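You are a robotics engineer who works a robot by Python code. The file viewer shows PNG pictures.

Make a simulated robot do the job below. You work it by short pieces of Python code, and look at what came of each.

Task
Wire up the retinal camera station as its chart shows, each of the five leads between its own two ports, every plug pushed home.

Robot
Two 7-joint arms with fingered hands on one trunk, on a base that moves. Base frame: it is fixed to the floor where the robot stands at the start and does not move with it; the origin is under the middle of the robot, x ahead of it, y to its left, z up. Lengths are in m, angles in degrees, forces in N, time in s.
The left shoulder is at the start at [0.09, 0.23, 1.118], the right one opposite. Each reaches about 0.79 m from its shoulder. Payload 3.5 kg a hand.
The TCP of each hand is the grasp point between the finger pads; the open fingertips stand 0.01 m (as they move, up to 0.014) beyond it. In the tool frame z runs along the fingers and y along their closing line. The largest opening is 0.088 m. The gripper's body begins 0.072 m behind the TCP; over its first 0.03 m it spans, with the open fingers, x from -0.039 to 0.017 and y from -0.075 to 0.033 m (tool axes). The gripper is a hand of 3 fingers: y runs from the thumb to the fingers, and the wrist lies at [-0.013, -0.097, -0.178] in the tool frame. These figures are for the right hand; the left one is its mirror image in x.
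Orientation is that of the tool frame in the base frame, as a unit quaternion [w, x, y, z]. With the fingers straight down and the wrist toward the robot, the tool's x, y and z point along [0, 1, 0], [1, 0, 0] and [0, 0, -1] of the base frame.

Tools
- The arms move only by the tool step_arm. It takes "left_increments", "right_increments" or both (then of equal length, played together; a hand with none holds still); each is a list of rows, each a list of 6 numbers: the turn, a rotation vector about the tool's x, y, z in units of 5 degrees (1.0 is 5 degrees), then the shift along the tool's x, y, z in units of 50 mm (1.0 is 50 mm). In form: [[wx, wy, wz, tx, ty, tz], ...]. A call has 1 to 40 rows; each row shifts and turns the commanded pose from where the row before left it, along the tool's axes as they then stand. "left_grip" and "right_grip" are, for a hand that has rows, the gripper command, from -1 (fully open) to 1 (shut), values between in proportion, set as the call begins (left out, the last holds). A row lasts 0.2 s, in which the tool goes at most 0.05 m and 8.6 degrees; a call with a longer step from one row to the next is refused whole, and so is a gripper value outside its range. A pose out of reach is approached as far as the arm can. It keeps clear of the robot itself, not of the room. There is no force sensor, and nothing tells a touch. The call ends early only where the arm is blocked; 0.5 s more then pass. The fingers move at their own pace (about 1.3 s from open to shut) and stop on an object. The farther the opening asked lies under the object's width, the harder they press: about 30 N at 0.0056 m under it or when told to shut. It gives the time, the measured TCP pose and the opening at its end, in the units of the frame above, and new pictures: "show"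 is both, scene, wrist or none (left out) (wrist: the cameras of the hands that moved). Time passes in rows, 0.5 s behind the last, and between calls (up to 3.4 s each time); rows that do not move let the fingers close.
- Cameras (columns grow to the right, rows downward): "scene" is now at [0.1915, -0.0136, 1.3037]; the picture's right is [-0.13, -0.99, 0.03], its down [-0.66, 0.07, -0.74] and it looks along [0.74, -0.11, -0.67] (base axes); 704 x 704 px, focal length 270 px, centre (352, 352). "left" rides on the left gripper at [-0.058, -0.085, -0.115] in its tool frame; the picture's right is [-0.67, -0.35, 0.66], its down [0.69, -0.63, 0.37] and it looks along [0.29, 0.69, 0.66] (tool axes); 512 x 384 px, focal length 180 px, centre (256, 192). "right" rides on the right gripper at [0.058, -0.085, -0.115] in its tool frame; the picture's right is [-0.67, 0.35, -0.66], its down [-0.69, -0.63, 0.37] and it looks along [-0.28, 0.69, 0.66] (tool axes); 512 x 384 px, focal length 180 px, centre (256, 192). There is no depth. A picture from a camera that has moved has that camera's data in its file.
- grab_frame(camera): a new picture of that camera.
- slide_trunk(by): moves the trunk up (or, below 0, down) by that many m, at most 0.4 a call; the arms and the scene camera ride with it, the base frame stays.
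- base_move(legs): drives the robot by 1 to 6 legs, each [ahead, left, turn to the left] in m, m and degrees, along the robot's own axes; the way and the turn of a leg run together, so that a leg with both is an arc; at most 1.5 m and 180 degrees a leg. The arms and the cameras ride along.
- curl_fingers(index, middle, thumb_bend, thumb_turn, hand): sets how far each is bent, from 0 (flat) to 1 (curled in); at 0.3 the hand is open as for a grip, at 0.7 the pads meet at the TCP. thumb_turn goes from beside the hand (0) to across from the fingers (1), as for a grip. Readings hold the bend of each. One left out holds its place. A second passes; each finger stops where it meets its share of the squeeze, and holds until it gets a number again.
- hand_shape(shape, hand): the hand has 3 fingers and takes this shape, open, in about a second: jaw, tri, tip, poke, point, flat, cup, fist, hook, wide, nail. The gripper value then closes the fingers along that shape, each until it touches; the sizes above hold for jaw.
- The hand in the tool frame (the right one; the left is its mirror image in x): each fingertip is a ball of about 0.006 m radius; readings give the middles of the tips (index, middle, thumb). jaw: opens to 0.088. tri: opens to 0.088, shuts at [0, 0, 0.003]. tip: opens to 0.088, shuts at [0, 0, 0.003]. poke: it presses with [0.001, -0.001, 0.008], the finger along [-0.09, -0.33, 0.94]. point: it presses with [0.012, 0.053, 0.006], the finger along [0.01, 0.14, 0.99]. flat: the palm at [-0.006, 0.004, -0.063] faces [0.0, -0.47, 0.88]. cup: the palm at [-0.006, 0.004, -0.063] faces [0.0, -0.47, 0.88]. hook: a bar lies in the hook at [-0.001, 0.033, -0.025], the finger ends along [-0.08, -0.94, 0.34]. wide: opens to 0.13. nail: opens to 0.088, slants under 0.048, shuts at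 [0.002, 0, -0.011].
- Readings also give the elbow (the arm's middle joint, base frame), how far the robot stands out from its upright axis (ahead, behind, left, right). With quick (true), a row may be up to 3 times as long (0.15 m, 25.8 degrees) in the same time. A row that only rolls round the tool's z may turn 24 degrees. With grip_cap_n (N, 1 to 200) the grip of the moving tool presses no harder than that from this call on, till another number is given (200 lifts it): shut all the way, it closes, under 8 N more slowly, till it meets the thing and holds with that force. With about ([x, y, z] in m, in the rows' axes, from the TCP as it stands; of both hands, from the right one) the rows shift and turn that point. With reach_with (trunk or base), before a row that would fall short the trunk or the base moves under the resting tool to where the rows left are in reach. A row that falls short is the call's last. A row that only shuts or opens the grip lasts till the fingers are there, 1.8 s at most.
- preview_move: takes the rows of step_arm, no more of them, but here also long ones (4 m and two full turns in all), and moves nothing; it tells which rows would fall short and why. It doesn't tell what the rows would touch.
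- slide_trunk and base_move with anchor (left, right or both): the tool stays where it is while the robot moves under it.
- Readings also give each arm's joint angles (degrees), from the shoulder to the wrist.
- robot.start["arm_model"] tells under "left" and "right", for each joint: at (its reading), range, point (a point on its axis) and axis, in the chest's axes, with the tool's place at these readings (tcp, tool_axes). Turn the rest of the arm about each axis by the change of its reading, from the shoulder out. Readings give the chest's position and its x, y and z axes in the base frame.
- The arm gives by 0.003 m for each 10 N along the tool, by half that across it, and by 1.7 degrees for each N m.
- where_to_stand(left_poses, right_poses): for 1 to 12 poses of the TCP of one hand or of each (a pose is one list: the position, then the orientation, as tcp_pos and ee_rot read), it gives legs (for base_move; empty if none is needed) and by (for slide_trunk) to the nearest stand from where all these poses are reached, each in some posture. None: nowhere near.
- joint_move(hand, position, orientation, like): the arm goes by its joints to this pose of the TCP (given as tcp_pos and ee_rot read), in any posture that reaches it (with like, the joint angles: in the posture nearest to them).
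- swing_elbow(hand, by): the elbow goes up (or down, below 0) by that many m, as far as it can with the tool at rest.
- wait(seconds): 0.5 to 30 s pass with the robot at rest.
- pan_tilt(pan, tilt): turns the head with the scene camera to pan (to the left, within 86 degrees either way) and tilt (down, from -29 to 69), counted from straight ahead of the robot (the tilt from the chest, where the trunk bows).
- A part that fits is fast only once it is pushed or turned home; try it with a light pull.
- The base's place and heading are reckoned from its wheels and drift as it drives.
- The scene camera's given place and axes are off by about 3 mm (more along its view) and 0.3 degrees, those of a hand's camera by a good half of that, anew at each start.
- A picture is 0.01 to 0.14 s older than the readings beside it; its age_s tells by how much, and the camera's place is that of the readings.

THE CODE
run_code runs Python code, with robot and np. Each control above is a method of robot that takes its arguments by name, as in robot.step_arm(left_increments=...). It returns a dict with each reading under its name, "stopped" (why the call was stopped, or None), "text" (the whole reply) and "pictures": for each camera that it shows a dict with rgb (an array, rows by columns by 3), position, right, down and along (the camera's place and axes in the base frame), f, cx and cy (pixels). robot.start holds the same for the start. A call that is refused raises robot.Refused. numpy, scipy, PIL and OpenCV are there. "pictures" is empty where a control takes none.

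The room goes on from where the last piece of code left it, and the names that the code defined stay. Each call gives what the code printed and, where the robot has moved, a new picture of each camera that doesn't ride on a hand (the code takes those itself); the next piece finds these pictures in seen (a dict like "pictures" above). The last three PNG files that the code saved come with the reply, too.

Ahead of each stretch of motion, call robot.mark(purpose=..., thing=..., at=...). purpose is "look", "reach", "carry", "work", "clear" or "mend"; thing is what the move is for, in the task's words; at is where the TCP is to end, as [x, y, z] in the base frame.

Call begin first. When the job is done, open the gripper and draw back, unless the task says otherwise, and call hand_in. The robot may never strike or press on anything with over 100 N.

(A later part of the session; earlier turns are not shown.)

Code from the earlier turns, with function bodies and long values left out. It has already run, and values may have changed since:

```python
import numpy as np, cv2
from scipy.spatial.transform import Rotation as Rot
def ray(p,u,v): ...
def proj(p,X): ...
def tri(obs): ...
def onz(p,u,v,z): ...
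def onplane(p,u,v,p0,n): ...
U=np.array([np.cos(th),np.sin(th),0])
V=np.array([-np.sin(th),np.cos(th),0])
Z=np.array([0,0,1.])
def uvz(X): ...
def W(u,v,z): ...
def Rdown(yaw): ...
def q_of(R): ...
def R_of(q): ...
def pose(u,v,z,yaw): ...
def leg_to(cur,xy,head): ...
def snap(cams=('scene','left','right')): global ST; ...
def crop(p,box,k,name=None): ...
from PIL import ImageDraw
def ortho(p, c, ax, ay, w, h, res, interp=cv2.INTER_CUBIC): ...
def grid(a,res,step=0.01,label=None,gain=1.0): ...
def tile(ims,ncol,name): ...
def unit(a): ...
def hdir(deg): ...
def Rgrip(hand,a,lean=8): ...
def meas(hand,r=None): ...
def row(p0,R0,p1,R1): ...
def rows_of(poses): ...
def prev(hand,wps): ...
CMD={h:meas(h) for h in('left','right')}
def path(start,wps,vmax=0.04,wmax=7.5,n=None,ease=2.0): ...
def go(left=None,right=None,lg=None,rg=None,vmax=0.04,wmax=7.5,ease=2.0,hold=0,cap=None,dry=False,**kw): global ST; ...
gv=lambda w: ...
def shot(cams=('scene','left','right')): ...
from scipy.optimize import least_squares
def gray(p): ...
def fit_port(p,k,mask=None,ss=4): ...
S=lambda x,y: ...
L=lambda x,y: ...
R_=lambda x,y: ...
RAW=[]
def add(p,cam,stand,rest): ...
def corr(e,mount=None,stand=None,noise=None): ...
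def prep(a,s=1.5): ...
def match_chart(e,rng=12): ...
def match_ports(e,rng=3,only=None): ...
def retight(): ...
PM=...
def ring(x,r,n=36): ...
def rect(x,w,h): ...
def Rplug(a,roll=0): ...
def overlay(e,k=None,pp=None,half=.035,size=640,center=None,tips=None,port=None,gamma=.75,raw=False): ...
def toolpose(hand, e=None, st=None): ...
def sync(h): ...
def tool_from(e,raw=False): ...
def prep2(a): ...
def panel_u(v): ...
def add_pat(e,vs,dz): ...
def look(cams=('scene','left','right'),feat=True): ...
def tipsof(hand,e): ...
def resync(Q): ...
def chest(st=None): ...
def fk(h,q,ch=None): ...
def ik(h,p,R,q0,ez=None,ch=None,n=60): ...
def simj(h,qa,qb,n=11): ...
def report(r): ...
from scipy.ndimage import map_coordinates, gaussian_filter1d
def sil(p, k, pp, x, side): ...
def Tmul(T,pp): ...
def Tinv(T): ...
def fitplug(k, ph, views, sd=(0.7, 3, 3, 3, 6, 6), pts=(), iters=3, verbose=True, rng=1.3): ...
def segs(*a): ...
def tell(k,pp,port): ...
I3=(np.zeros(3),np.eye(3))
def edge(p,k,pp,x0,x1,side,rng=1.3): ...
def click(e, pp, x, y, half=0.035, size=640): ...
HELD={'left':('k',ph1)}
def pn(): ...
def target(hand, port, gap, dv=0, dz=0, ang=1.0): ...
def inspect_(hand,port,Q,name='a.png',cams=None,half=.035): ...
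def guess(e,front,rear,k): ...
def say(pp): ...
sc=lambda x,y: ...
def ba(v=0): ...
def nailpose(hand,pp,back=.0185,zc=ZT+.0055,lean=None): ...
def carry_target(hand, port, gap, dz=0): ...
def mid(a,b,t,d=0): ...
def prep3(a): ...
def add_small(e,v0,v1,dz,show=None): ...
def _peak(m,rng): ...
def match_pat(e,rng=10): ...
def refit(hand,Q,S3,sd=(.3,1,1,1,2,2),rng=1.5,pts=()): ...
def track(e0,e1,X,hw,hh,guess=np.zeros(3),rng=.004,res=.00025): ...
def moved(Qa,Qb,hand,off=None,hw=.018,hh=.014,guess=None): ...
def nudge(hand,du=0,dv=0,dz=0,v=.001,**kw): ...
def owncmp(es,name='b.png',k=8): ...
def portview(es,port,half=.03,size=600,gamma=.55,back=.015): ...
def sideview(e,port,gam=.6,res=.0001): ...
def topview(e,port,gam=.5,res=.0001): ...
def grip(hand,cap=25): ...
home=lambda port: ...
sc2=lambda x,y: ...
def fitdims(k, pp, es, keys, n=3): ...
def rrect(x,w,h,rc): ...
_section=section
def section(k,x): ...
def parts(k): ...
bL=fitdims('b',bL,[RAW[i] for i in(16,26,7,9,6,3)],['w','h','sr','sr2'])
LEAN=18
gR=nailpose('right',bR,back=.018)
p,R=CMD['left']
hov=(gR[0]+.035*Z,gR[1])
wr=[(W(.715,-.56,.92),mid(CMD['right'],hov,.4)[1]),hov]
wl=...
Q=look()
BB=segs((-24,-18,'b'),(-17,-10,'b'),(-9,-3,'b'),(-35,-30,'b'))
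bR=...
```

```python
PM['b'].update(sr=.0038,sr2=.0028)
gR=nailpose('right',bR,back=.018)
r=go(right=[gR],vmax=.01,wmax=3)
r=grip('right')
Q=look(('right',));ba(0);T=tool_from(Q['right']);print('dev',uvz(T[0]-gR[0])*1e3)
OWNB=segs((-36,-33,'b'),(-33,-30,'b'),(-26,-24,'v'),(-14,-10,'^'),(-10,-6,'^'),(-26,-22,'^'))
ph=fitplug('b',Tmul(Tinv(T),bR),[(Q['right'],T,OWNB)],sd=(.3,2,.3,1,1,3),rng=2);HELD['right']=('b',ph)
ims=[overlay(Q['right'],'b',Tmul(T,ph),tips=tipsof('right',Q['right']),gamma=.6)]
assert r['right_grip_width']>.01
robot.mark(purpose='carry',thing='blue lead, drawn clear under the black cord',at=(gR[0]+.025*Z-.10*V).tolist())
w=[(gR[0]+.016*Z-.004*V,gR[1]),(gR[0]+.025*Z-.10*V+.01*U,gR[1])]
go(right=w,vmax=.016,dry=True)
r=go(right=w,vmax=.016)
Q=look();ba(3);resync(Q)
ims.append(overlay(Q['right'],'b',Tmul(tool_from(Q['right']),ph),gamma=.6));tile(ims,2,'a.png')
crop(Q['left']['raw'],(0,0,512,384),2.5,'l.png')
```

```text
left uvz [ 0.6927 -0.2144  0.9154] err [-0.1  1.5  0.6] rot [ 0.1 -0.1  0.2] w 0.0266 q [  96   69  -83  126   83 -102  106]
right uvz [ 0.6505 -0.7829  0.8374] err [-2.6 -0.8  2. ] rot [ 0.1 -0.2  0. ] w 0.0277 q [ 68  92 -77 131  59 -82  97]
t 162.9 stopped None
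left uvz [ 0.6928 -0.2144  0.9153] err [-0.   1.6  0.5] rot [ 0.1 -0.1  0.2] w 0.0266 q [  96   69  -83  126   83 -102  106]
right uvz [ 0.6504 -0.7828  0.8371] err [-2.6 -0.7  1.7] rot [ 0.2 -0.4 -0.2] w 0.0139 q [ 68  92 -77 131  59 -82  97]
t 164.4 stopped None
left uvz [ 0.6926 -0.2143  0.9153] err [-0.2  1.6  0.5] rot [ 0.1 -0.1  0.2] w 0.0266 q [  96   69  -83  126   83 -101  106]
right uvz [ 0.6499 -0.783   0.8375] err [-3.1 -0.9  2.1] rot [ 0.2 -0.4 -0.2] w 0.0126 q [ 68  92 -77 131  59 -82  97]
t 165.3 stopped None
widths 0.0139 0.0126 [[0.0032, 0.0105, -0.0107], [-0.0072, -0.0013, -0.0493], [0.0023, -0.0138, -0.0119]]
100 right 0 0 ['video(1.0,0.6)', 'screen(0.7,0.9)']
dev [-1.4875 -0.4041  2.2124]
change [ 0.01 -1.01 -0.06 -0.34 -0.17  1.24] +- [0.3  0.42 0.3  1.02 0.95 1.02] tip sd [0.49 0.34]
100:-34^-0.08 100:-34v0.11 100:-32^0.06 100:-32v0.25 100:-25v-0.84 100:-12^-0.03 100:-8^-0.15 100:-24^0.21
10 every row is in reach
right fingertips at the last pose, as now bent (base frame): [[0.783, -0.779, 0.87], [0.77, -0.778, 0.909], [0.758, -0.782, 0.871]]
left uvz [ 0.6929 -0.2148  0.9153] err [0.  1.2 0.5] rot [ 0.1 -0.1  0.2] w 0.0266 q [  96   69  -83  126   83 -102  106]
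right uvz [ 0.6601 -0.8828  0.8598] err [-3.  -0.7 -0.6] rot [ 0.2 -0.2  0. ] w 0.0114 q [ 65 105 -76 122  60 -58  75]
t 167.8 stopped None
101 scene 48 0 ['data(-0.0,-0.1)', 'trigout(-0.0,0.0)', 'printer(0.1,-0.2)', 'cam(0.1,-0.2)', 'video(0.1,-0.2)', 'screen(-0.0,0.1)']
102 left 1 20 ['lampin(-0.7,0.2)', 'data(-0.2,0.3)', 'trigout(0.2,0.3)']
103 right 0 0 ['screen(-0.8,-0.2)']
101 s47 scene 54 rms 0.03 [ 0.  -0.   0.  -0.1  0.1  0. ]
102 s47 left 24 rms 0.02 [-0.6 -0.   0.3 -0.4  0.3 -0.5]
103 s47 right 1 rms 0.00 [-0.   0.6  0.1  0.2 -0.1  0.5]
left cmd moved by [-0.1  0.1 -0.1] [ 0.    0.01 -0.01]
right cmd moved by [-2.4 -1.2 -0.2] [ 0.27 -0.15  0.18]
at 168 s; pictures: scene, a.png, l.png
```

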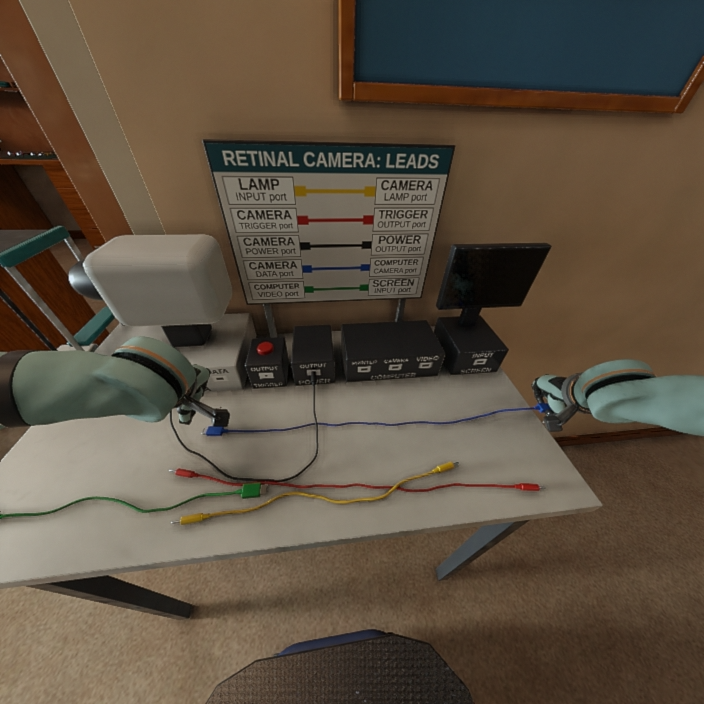

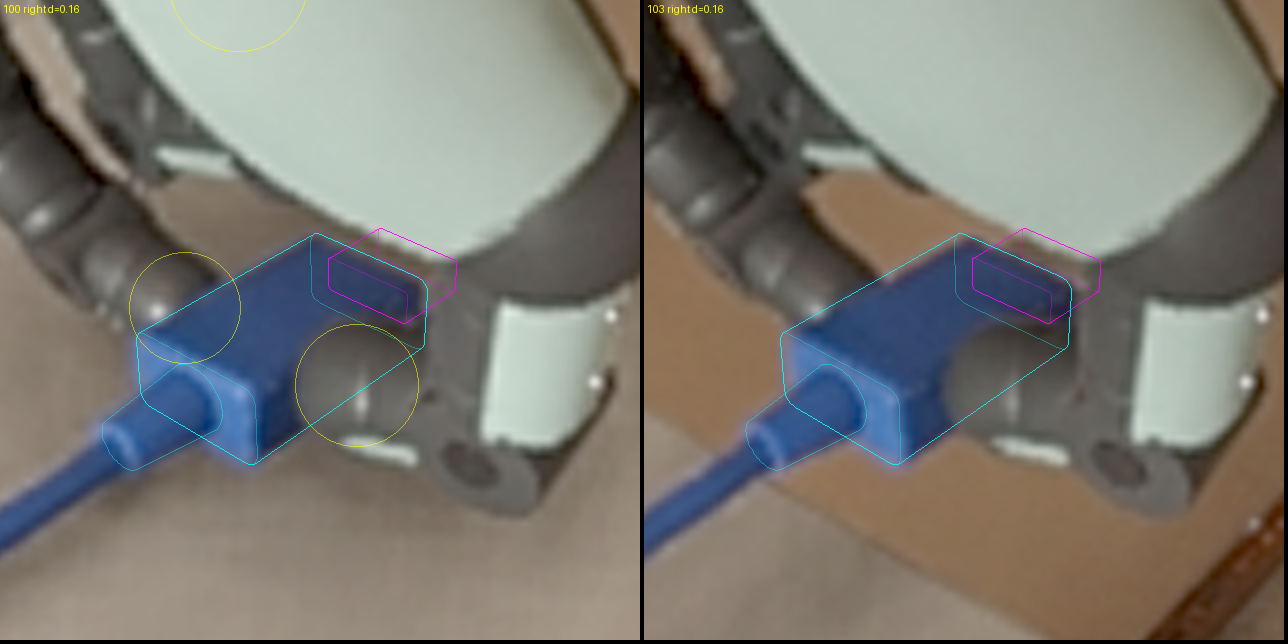

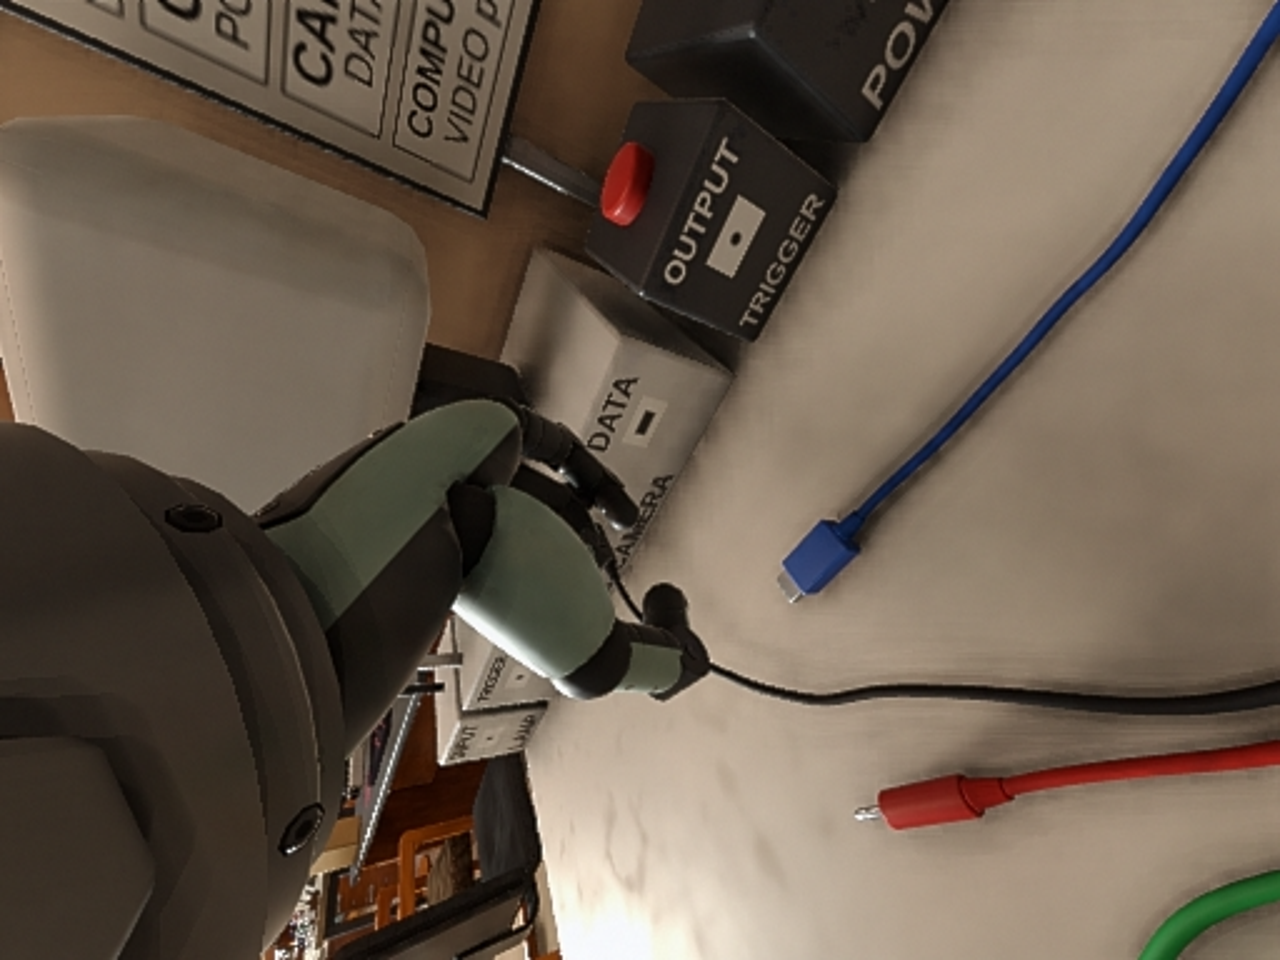

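```python
add_small(Q['left'],-.207,-.24,.021);add_small(Q['left'],-.165,-.19,-.029)
for e in RAW[78:]:
    if e['cam']!='scene':match_pat(e)
ba(0)
bL=guess(Q['left'],(798/2.5,580/2.5),(840/2.5,533/2.5),'b');bL=(bL[0]*[1,1,0]+[0,0,.845],bL[1])
bL=fitplug('b',bL,[(Q['left'],I3,BB),(Q['scene'],I3,segs((-24,-18,'v'),(-17,-10,'b'),(-9,-3,'b')))],sd=(.3,2,.5,1,1,5),rng=2);say(bL)
tile([overlay(Q[c],'b',bL,half=.03,size=500) for c in('left','scene')],2,'a.png')
```

```text
change [-0.01 -0.13 -0.04  0.11 -0.04 -2.28] +- [0.3  0.27 0.46 1.   0.98 0.63] tip sd [0.32 0.5 ]
102:-21^0.05 102:-21v-0.03 102:-14^0.07 102:-14v-0.02 102:-6^0.00 102:-6v0.03 102:-32^0.01 102:-32v0.09 101:-21v-0.08 101:-14^-0.64 101:-14v-0.01 101:-6^-0.04 101:-6v-0.11
front [ 0.6887 -0.2145  0.845 ] heading 85.2 pitch 0.0 roll 0.1
at 168 s; pictures: a.png
```

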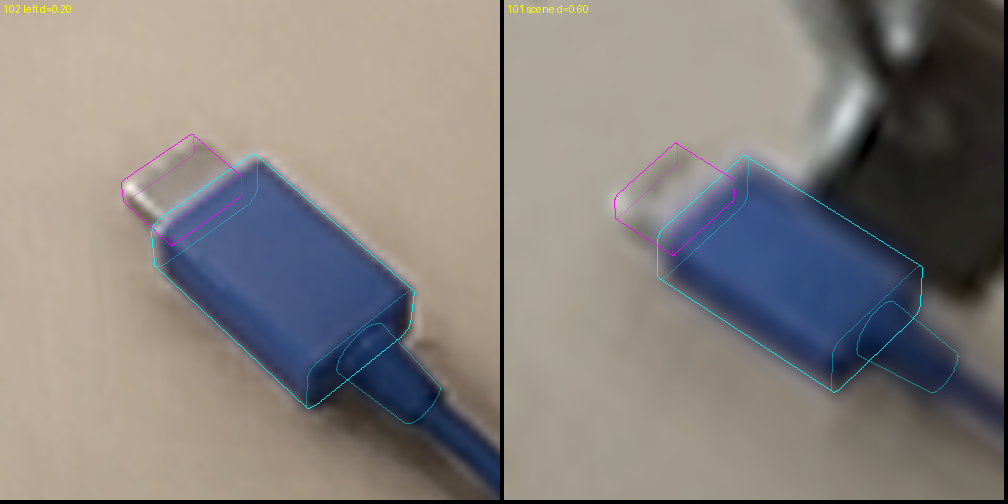

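```python
gL=nailpose('left',(bL[0]-.0004*bL[1][:,0],bL[1]),back=.018)
robot.mark(purpose='reach',thing='blue lead, left plug',at=gL[0].tolist())
r=go(left=[(gL[0]+.025*Z,gL[1]),gL],vmax=.016,wmax=3)
r=grip('left')
Q=look(('left',));ba(0);T=tool_from(Q['left']);print('dev',uvz(T[0]-gL[0])*1e3)
ph=fitplug('b',Tmul(Tinv(T),bL),[(Q['left'],T,OWNB)],sd=(.3,2,.3,1,1,3),rng=2);HELD['left']=('b',ph)
overlay(Q['left'],'b',Tmul(T,ph),tips=tipsof('left',Q['left']),gamma=.6,size=500).save('b.png')
assert r['left_grip_width']>.01
tl=carry_target('left','data',.032);tr=carry_target('right','cam',.032)
wl=[(gL[0]+.018*Z,gL[1]),mid(gL,tl,.5,.015*Z-.005*V),tl];wr=[mid(CMD['right'],tr,.5,.012*Z+.005*U),tr]
go(left=wl,right=wr,vmax=.024,wmax=6,dry=True)
```

```text
left uvz [ 0.6865 -0.2275  0.8377] err [-1.1 -0.1  2.3] rot [ 0.2 -0.4  0.4] w 0.0271 q [ 86  62 -87 123  69 -99 110]
right uvz [ 0.6598 -0.8825  0.8602] err [-0.8  0.8  0. ] rot [-0.  -0.1 -0.2] w 0.0114 q [ 65 105 -76 122  60 -59  75]
t 169.8 stopped None
left uvz [ 0.6891 -0.2277  0.8364] err [ 1.5 -0.2  1. ] rot [ 0.3 -0.5  0.3] w 0.0162 q [ 86  62 -87 123  69 -99 110]
right uvz [ 0.6602 -0.8825  0.86  ] err [-0.4  0.7 -0.2] rot [-0.  -0.1 -0.2] w 0.0114 q [ 65 105 -76 122  60 -59  75]
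t 171.3 stopped None
left uvz [ 0.6881 -0.2283  0.8363] err [ 0.5 -0.8  0.9] rot [ 0.3 -0.5  0.3] w 0.0133 q [ 86  62 -87 123  69 -99 110]
right uvz [ 0.66   -0.8826  0.86  ] err [-0.6  0.7 -0.2] rot [-0.  -0.1 -0.2] w 0.0114 q [ 65 105 -76 122  60 -59  75]
t 172.2 stopped None
widths 0.0162 0.0133 [[-0.002, 0.0119, -0.0108], [0.0073, -0.0021, -0.0484], [-0.0016, -0.0126, -0.0125]]
104 left 0 20 ['lampin(-0.5,0.1)', 'trigout(0.5,0.4)']
dev [ 0.5111 -0.817   0.6586]
change [-0.02  0.48  0.03 -0.33  0.33  0.66] +- [0.3  0.42 0.29 0.97 0.95 1.12] tip sd [0.5  0.33]
104:-34^-0.00 104:-25v0.10 104:-12^-0.03 104:-8^-0.04 104:-24^0.22
18 every row is in reach
left fingertips at the last pose, as now bent (base frame): [[0.764, -0.135, 0.883], [0.758, -0.122, 0.921], [0.76, -0.11, 0.884]]
right fingertips at the last pose, as now bent (base frame): [[0.814, -0.483, 0.882], [0.811, -0.495, 0.923], [0.817, -0.508, 0.883]]
at 172 s; pictures: scene, b.png
```

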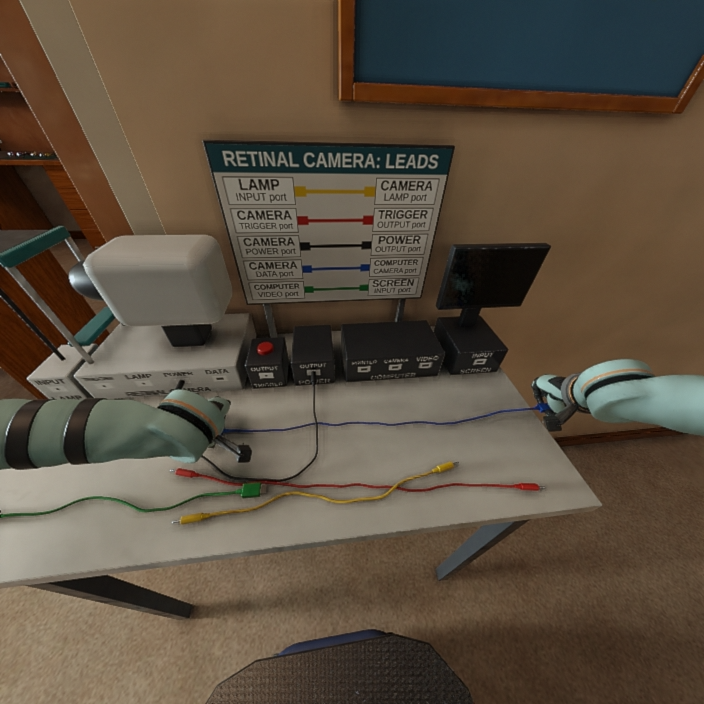

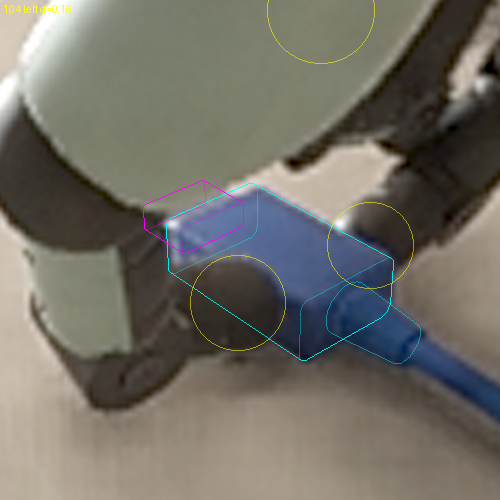

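```python
robot.mark(purpose='carry',thing='blue lead to the camera DATA port and the computer CAMERA port',at=tl[0].tolist())
r=go(left=wl,right=wr,vmax=.024,wmax=6)
Q=look();ba(3);resync(Q)
def both(Q,ports,name='a.png',half=.03,size=560):
    ims=[]
    for h,port in ports.items():
        k,ph=HELD[h];pp=Tmul(tool_from(Q[h]),ph);print(h,end=' ');tell(k,pp,port);o='left' if h=='right' else 'right'
        ims+=[overlay(Q[c],k,pp,half=half,size=size,port=port,gamma=.6) for c in(h,o,'scene')]
    tile(ims,3,name)
both(Q,{'left':'data','right':'cam'})
```

```text
left uvz [ 0.745  -0.2226  0.8741] err [1.7 2.1 1.3] rot [ 0.2 -0.3  0.3] w 0.0126 q [ 83  73 -78  98 128 -48 -55]
right uvz [ 0.7461 -0.5994  0.8724] err [ 1.9 -0.7 -2.3] rot [-0.4  0.2 -0.5] w 0.012 q [ 80  71 -73 100 120 -49 -43]
t 176.8 stopped None
105 scene 48 0 ['trigout(0.1,-0.1)', 'printer(0.2,-0.1)']
106 left 8 5 ['printer(-0.4,-0.3)']
107 right 2 2 ['trigout(-1.0,0.0)', 'video(-0.7,0.5)']
105 s51 scene 50 rms 0.03 [ 0.1 -0.  -0.  -0.   0.   0.1]
106 s51 left 14 rms 0.04 [ 0.1  0.1  0.3  0.   0.  -0.1]
107 s51 right 6 rms 0.03 [-0.2  0.5 -0.4  1.1  0.4 -0.1]
left cmd moved by [ 1.1  1.3 -0.7] [ 0.21 -0.09  0.24]
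right cmd moved by [ 2.1 -1.7 -2.3] [-0.51  0.35 -0.38]
left tip-port mm [-21.95   1.44  -0.64] yaw 0.1 pitch 0.1 roll 0.2
right tip-port mm [-20.88  -1.75  -2.46] yaw -0.5 pitch -0.3 roll -0.5
at 177 s; pictures: scene, a.png
```

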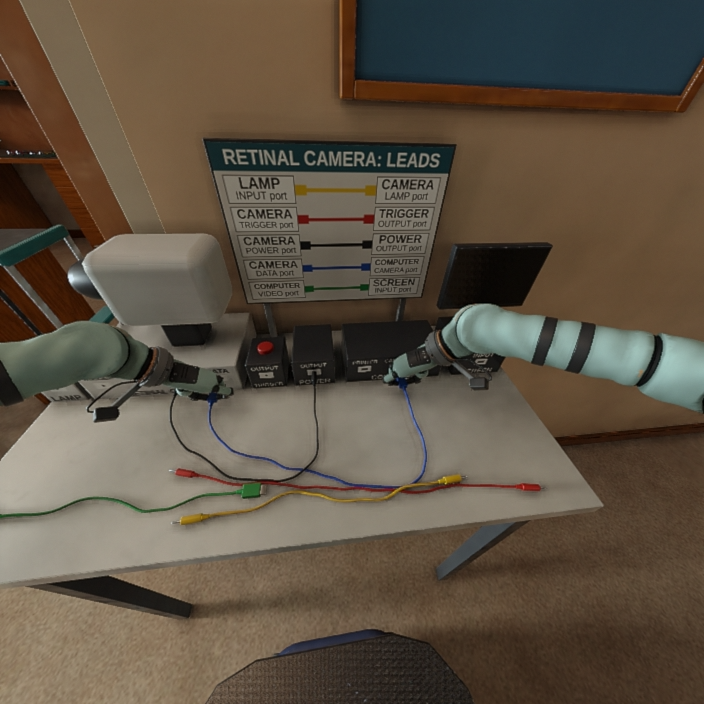

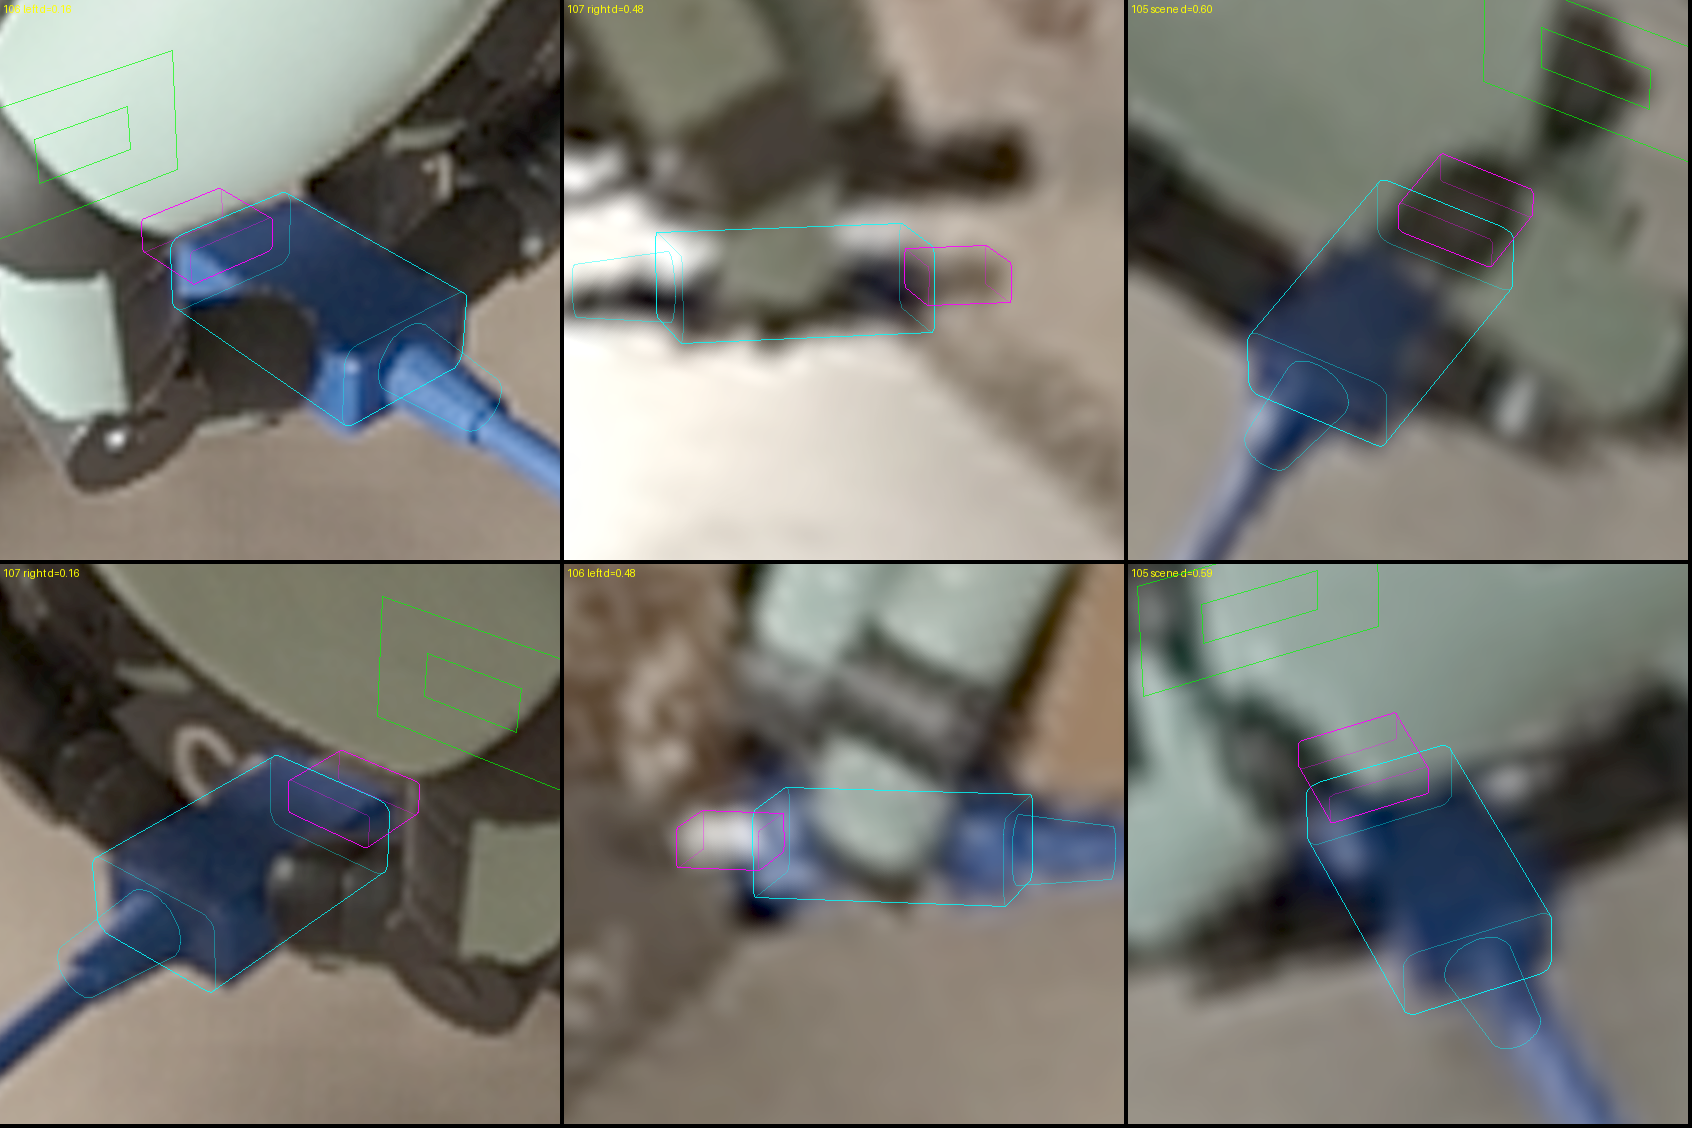

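```python
CHROMA={'b':np.array([-.5,-.5,1]),'r':np.array([1,-.5,-.5]),'y':np.array([.5,.5,-1]),'g':np.array([-.5,1,-.5])}
CMIN={'b':14,'r':45,'y':50,'g':24}
def sample(img,pts): pts=(np.asarray(pts)-.5).astype(np.float32);return cv2.remap(img,pts[...,0].reshape(-1,1).copy(),pts[...,1].reshape(-1,1).copy(),cv2.INTER_CUBIC).reshape(pts.shape[:-1]+(3,))
def hull_edges(p,k,pp,rng=1.5,step=1.6):
    img=p['rgb'].astype(np.float32);P3=[np.concatenate(x) for x in parts(k)];out=[]
    Q2=[proj(p,pp[0]+x@pp[1].T).astype(np.float32) for x in P3];H=[cv2.convexHull(q) for q in Q2];d=np.arange(-3.5,3.51,.1)
    for j in(0,2):
        idx=cv2.convexHull(Q2[j],returnPoints=False)[:,0];cen=Q2[j][idx].mean(0)
        poly=Q2[j][np.r_[idx,idx[0]]];M=P3[j][np.r_[idx,idx[0]]];sl=np.r_[0,np.cumsum(np.linalg.norm(np.diff(poly,axis=0),axis=1))]
        at=lambda s,A:np.array([np.interp(s%sl[-1],sl,A[:,c]) for c in range(A.shape[1])])
        for s_ in np.arange(0,sl[-1],step):
            q=at(s_,poly);t0=unit(q-at(s_-1.2,poly));t1=unit(at(s_+1.2,poly)-q)
            if t0@t1<.93:continue
            t=unit(t0+t1);n=np.array([-t[1],t[0]]);n*=np.sign(n@(q-cen));X=at(s_,M)
            if cv2.pointPolygonTest(H[2-j],(float(q[0]),float(q[1])),True)>-1.3:continue
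            if j==2 and X[0]<-PM[k]['L']-.0093:continue
            prof=sample(img,q+d[:,None,None]*n+np.array([-.6,0,.6])[None,:,None]*t).mean(1);ch=prof@CHROMA[k]
            ci=ch[(d<-.7)&(d>-1.8)].mean();co=ch[(d>2)&(d<3)].mean()
            if ci<CMIN[k] or co>.5*ci or ci-co<.8*CMIN[k]:continue
            dc=unit(prof[(d>1.2)&(d<2.2)].mean(0)-prof[(d<-.6)&(d>-1.6)].mean(0));g=gaussian_filter1d(prof,2.5,axis=0,order=1)@dc*10
            gi=np.where(abs(d)<=rng,g,-1e3);i=gi.argmax()
            if gi[i-1]<-999 or gi[i+1]<-999 or g[i]<6:continue
            o=d[i]+.1*.5*(g[i-1]-g[i+1])/(g[i-1]-2*g[i]+g[i+1]);out.append((X,q+o*n,n,np.clip(12/g[i],.22,.7)))
    return out
DOTS={}
def fith(k,ph,views,sd=(2,2,2,4,5,5),pts=(),rngs=(2.2,1.5,1.2),verbose=True):
    def upd(x):return (ph[0]+ph[1]@x[:3]*1e-3,ph[1]@Rot.from_rotvec(np.radians(x[3:6])).as_matrix())
    nv=len(views);x=np.zeros(6+3*nv);cs={e['id']:corr(e) for e in [v[0] for v in views]+[v[0] for v in pts]}
    for rng in rngs:
        ob=[]
        for e,T in views:
            p=cs[e['id']];pp=Tmul(T,upd(x));mmpx=np.linalg.norm(pp[0]-p['position'])/p['f']*1e3
            o=hull_edges(p,k,pp,max(.9,rng/max(1,mmpx/1.3)),1.6 if mmpx<1.3 else 1.1);ob.append([np.array(a) for a in zip(*o)] if o else None)
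        def res(x,split=False):
            r=[]
            for i,((e,T),o) in enumerate(zip(views,ob)):
                if o is None:r.append(np.zeros(0));continue
                pp=Tmul(T,upd(x));r.append((((o[1]-proj(cs[e['id']],pp[0]+o[0]@pp[1].T)-x[7+3*i:9+3*i])*o[2]).sum(1)-x[6+3*i])/o[3])
            if split:return r
            for e,T,X,px,sg in pts:
                pp=Tmul(T,upd(x));r.append((proj(cs[e['id']],pp[0]+pp[1]@X)-px)/sg)
            return np.concatenate(r+[x[:6]/np.array(sd),x[6:]/np.tile([.15,.1,.1],nv)])
        sol=least_squares(res,x,loss='cauchy',f_scale=1.5,jac=lambda x:np.stack([(res(x+d)-res(x-d))/.02 for d in np.eye(len(x))*.01],1));x=sol.x
    C=np.linalg.pinv(sol.jac.T@sol.jac)[:6,:6];pl=PM[k]['pl']*1e3*np.pi/180;Jt=np.array([[0,1,0,0,0,pl],[0,0,1,0,-pl,0]])
    for (e,T),o in zip(views,ob):DOTS[e['id'],k]=DOTS.get((e['id'],k),[])[-0:]*0+([] if o is None else list(o[1]))
    if verbose:print('change',x[:6].round(2),'+-',np.sqrt(np.diag(C)).round(2),'tip sd',np.sqrt(np.diag(Jt@C@Jt.T)).round(2),'n',[len(a) for a in res(x,True)],'med',[round(float(np.median(abs(a))),2) if len(a) else 0 for a in res(x,True)])
    return upd(x)
def dotted(e,k,pp,half=.03,size=560,**kw):
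    im=overlay(e,k,pp,half=half,size=size,gamma=.6,**kw);p=corr(e);c=pp[0]-.008*pp[1][:,0];w=unit(c-p['position']);ax=unit(np.cross(w,Z)) if abs(w[2])<.97 else -V;ay=np.cross(w,ax);d=ImageDraw.Draw(im)
    for q in DOTS.get((e['id'],k),[]):
        X=onplane(p,q[0],q[1],c,w)-c;a,b=size/2+X@ax*size/2/half,size/2+X@ay*size/2/half;d.ellipse([a-1.5,b-1.5,a+1.5,b+1.5],fill=(255,120,0))
    return im
def fit_held(Q,ports,sd=(1.5,1.5,1.5,3,4,5),use=('own','scene','obs'),name='a.png',pts=None):
    ims=[];out={}
    for h,port in ports.items():
        k,ph=HELD[h];T=tool_from(Q[h]);o='left' if h=='right' else 'right';cam=dict(own=h,obs=o,scene='scene')
        for c in(h,o,'scene'):DOTS.pop((Q[c]['id'],k),None)
        ph=fith(k,ph,[(Q[cam[u]],T) for u in use],sd=sd,pts=(pts or {}).get(h,()));HELD[h]=(k,ph);pp=Tmul(T,ph);out[h]=pp
        print(h,end=' ');tell(k,pp,port);ims+=[dotted(Q[c],k,pp,port=port) for c in(h,o,'scene')]
    tile(ims,3,name);return out
H0=dict(HELD)
fit_held(Q,{'left':'data','right':'cam'},use=('own','scene'));pps=fit_held(Q,{'left':'data','right':'cam'},use=('own','scene'))
```

```text
change [-0.48 -0.25  0.88  0.67 -4.22 -0.24] +- [0.28 0.34 0.34 1.45 0.7  0.7 ] tip sd [0.44 0.44] n [45, 8] med [0.56, 0.32]
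left tip-port mm [-22.45   1.15   0.9 ] yaw -0.2 pitch 4.3 roll 0.9
change [ 0.61 -0.49  1.28  1.99 -1.39  2.55] +- [0.28 0.33 0.36 2.1  0.87 0.81] tip sd [0.43 0.47] n [31, 18] med [0.42, 0.59]
right tip-port mm [-20.28  -1.84  -0.95] yaw 2.0 pitch 1.1 roll 1.5
change [-0.14 -0.04  0.07  0.63 -0.02 -0.15] +- [0.26 0.33 0.36 1.44 0.71 0.68] tip sd [0.42 0.45] n [43, 9] med [0.52, 0.36]
left tip-port mm [-22.6    1.09   0.95] yaw -0.3 pitch 4.3 roll 1.5
change [0.03 0.47 0.02 0.75 0.44 1.51] +- [0.29 0.34 0.39 2.08 0.81 0.8 ] tip sd [0.43 0.47] n [25, 18] med [0.36, 0.32]
right tip-port mm [-20.28  -1.13  -0.98] yaw 3.6 pitch 0.7 roll 2.2
at 177 s; pictures: a.png
```

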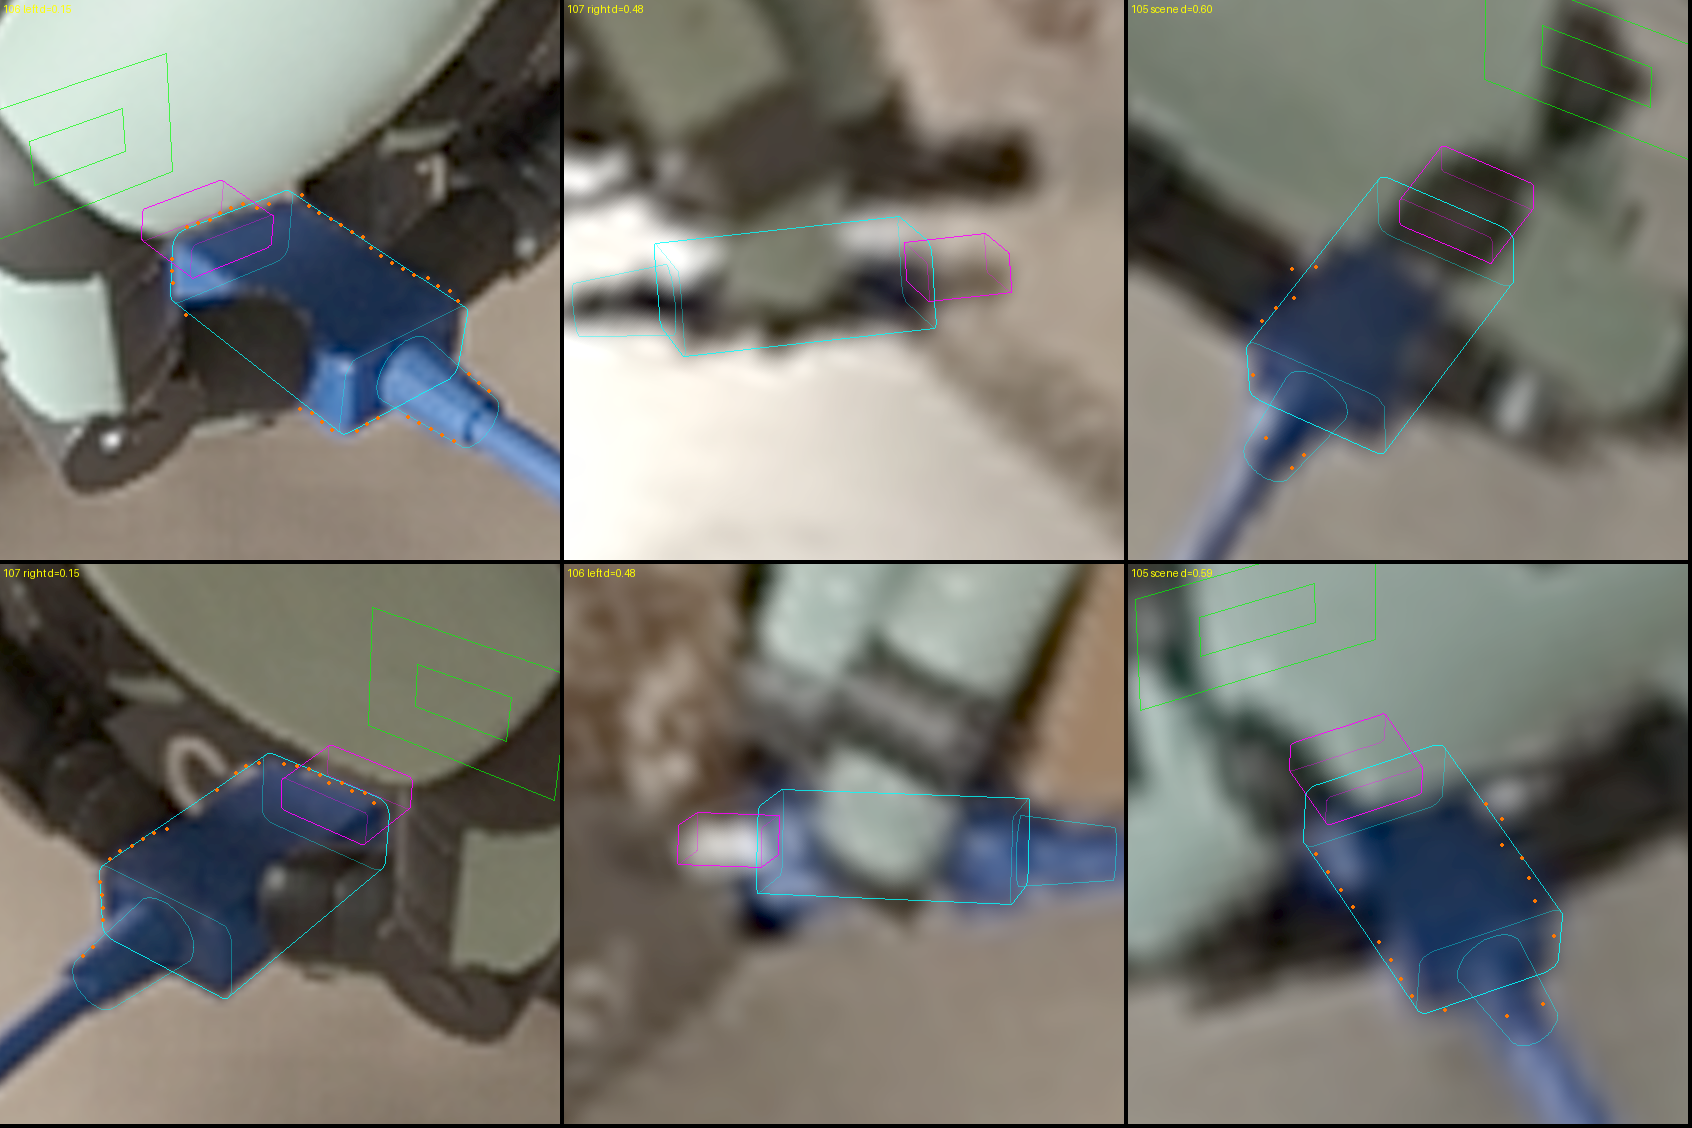

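```python
import inspect as _i
def hull_edges(p,k,pp,rng=1.5,step=1.6):
    img=p['rgb'].astype(np.float32);P3=[np.concatenate(x) for x in parts(k)];out=[]
    Q2=[proj(p,pp[0]+x@pp[1].T).astype(np.float32) for x in P3];H=[cv2.convexHull(q) for q in Q2];d=np.arange(-3.5,3.51,.1)
    for j in(0,2):
        idx=cv2.convexHull(Q2[j],returnPoints=False)[:,0];cen=Q2[j][idx].mean(0)
        poly=Q2[j][np.r_[idx,idx[0]]];M=P3[j][np.r_[idx,idx[0]]];sl=np.r_[0,np.cumsum(np.linalg.norm(np.diff(poly,axis=0),axis=1))]
        at=lambda s,A:np.array([np.interp(s%sl[-1],sl,A[:,c]) for c in range(A.shape[1])])
        for s_ in np.arange(0,sl[-1],step):
            q=at(s_,poly);t0=unit(q-at(s_-1.2,poly));t1=unit(at(s_+1.2,poly)-q)
            if t0@t1<.93:continue
            t=unit(t0+t1);n=np.array([-t[1],t[0]]);n*=np.sign(n@(q-cen));X=at(s_,M)
            if cv2.pointPolygonTest(H[2-j],(float(q[0]),float(q[1])),True)>-1.3:continue
            if j==2 and X[0]<-PM[k]['L']-.0093:continue
            prof=sample(img,q+d[:,None,None]*n+np.array([-.6,0,.6])[None,:,None]*t).mean(1);ch=prof@CHROMA[k]
            ci=ch[(d<-.8)&(d>-2.6)].max();co=ch[(d>2)&(d<3)].mean()
            if ci<CMIN[k] or co>.5*ci or ci-co<.8*CMIN[k]:continue
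            dc=unit(prof[(d>1.2)&(d<2.2)].mean(0)-prof[(d<-.8)&(d>-1.8)].mean(0));g=gaussian_filter1d(prof,2.5,axis=0,order=1)@dc*10
            gi=np.where(abs(d)<=rng,g,-1e3);i=gi.argmax()
            if gi[i-1]<-999 or gi[i+1]<-999 or g[i]<6:continue
            o=d[i]+.1*.5*(g[i-1]-g[i+1])/(g[i-1]-2*g[i]+g[i+1]);out.append((X,q+o*n,n,np.clip(14/g[i],.22,.8)))
    return out
fit_held(Q,{'left':'data','right':'cam'},use=('own','scene'));pps=fit_held(Q,{'left':'data','right':'cam'},use=('own','scene'))
```

```text
change [ 0.19 -0.01 -0.15 -0.48  0.22 -0.04] +- [0.24 0.31 0.33 1.47 0.72 0.71] tip sd [0.41 0.43] n [48, 13] med [0.6, 0.33]
left tip-port mm [-22.4    1.07   0.78] yaw -0.3 pitch 4.1 roll 1.1
change [-0.09 -0.28  0.03  1.35 -0.33 -0.94] +- [0.27 0.27 0.32 1.67 0.7  0.61] tip sd [0.34 0.4 ] n [42, 19] med [0.37, 0.52]
right tip-port mm [-20.34  -1.56  -0.92] yaw 2.6 pitch 1.0 roll 3.5
change [-0.03  0.05  0.06 -0.04 -0.09  0.1 ] +- [0.24 0.31 0.33 1.48 0.72 0.71] tip sd [0.41 0.42] n [47, 13] med [0.61, 0.35]
left tip-port mm [-22.43   1.13   0.85] yaw -0.3 pitch 4.2 roll 1.0
change [ 0.01 -0.07 -0.05 -0.47 -0.02 -0.2 ] +- [0.27 0.27 0.33 1.63 0.7  0.6 ] tip sd [0.34 0.4 ] n [44, 19] med [0.42, 0.58]
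right tip-port mm [-20.33  -1.66  -0.97] yaw 2.4 pitch 1.0 roll 3.1
at 177 s; pictures: a.png
```

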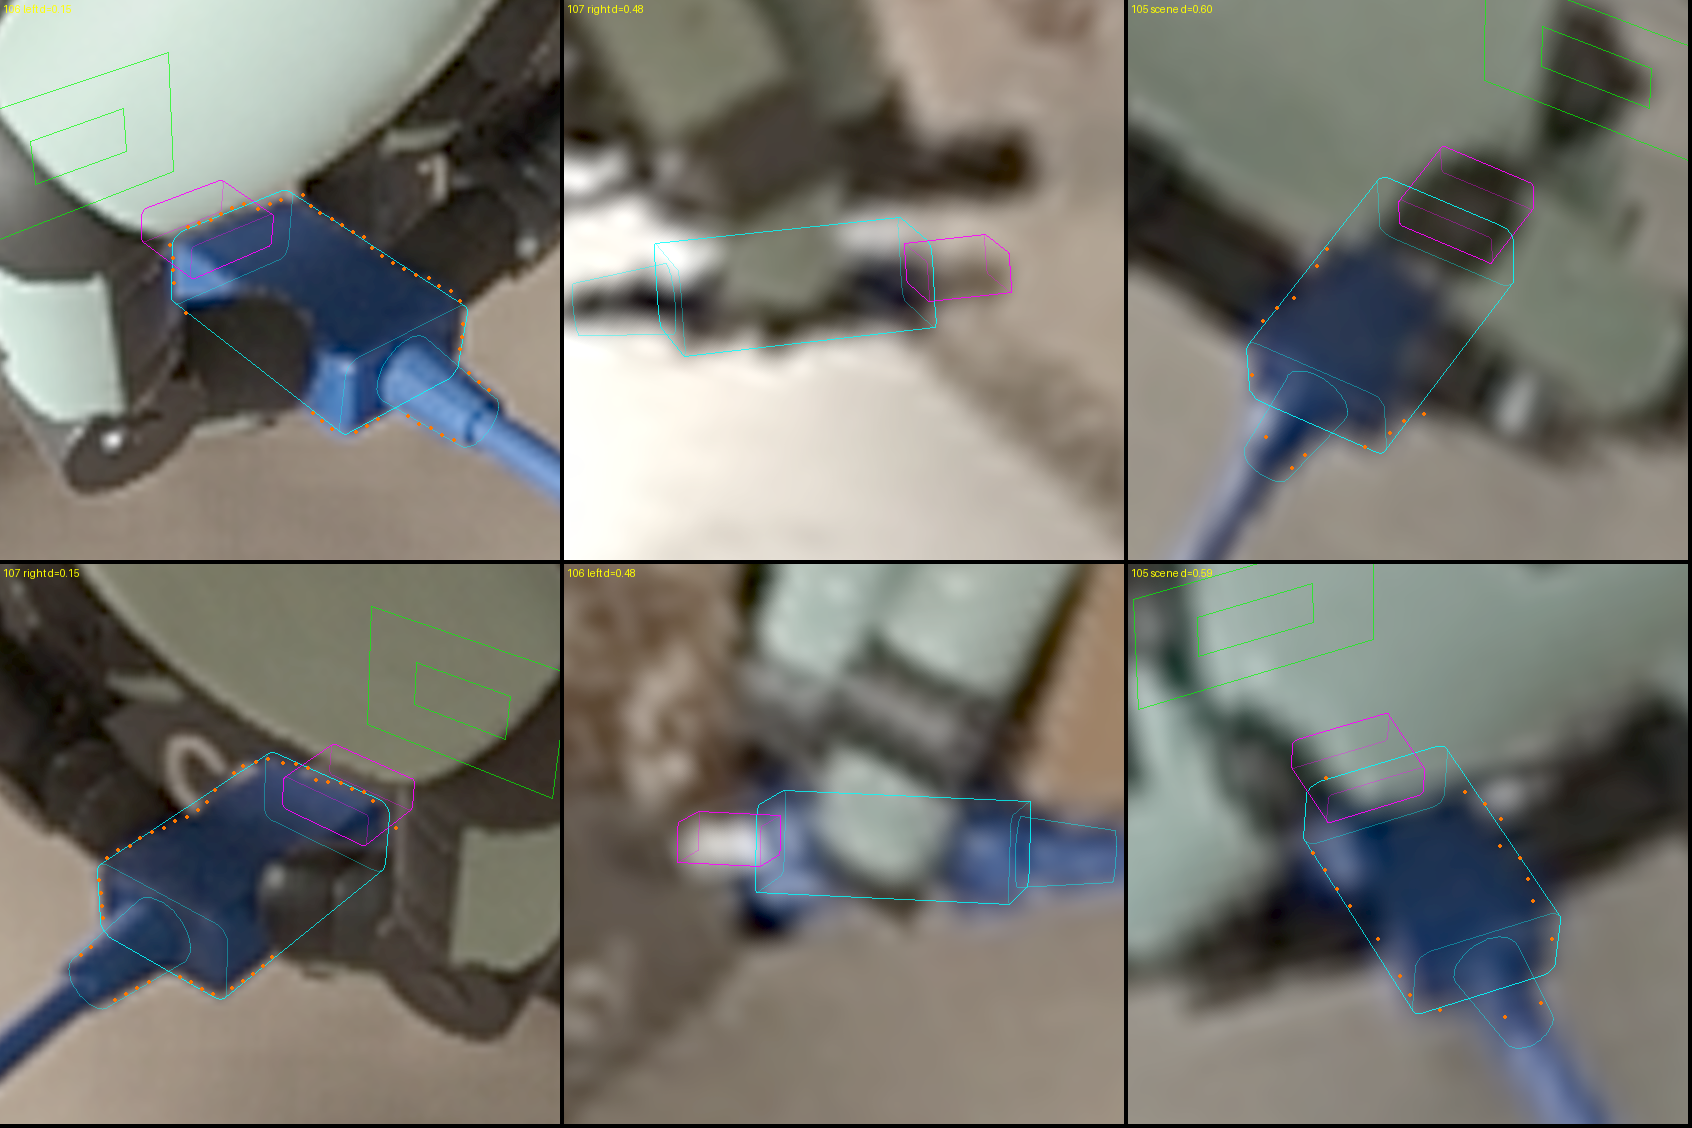

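```python
tl=target('left','data',.0125); tr=target('right','cam',.0125)
robot.mark(purpose="carry",thing="blue lead's plugs to CAMERA DATA and COMPUTER CAMERA",at=[float(x) for x in tl[0]])
go(left=[tl], right=[tr], vmax=.006, wmax=2)
Q=look(); ba(3); fit_held(Q,{'left':'data','right':'cam'}); resync(Q)
```

```text
left uvz [ 0.7627 -0.2246  0.8741] err [0.  0.1 1.2] rot [-0.2 -0.2  0.1] w 0.0126 q [ 83  69 -76  90 136 -55 -56]
right uvz [ 0.7612 -0.5969  0.8759] err [-1.8  1.4  2.2] rot [ 0.4 -0.1 -0.1] w 0.012 q [ 84  68 -75  97 118 -52 -38]
t 178.3 stopped None
108 scene 48 0 ['lampin(0.0,0.1)', 'trigout(0.1,-0.1)', 'printer(0.2,-0.0)']
109 left 7 4 []
110 right 5 2 ['trigout(-0.1,-0.3)', 'video(-0.3,0.3)']
108 s52 scene 51 rms 0.03 [-0.  -0.1  0.  -0.   0.   0.1]
109 s52 left 11 rms 0.02 [-0.2  0.5 -1.2  1.3  0.8 -0.4]
110 s52 right 9 rms 0.02 [-0.1  0.2 -0.3  1.1  0.2 -0.2]
change [ 0.15  0.72 -0.08  0.59 -0.19  1.5 ] +- [0.23 0.27 0.3  1.1  0.65 0.61] tip sd [0.35 0.38] n [47, 22, 0] med [0.38, 0.41, 0]
left tip-port mm [-3.2   0.88  0.35] yaw 1.2 pitch 0.4 roll 0.5
change [-0.03 -0.11 -0.62 -0.48  0.23 -1.09] +- [0.26 0.29 0.36 1.61 0.69 0.59] tip sd [0.36 0.45] n [43, 23, 11] med [0.42, 0.41, 0.39]
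right tip-port mm [-4.06 -0.35  0.94] yaw -1.1 pitch -0.1 roll -0.1
left cmd moved by [ 0.2 -0.1  0.4] [-0.12 -0.17 -0.14]
right cmd moved by [-0.5 -0.1  1.6] [ 0.37 -0.17  0.06]
<lambda> (w)
<lambda> (port)
at 178 s; pictures: scene, a.png
```

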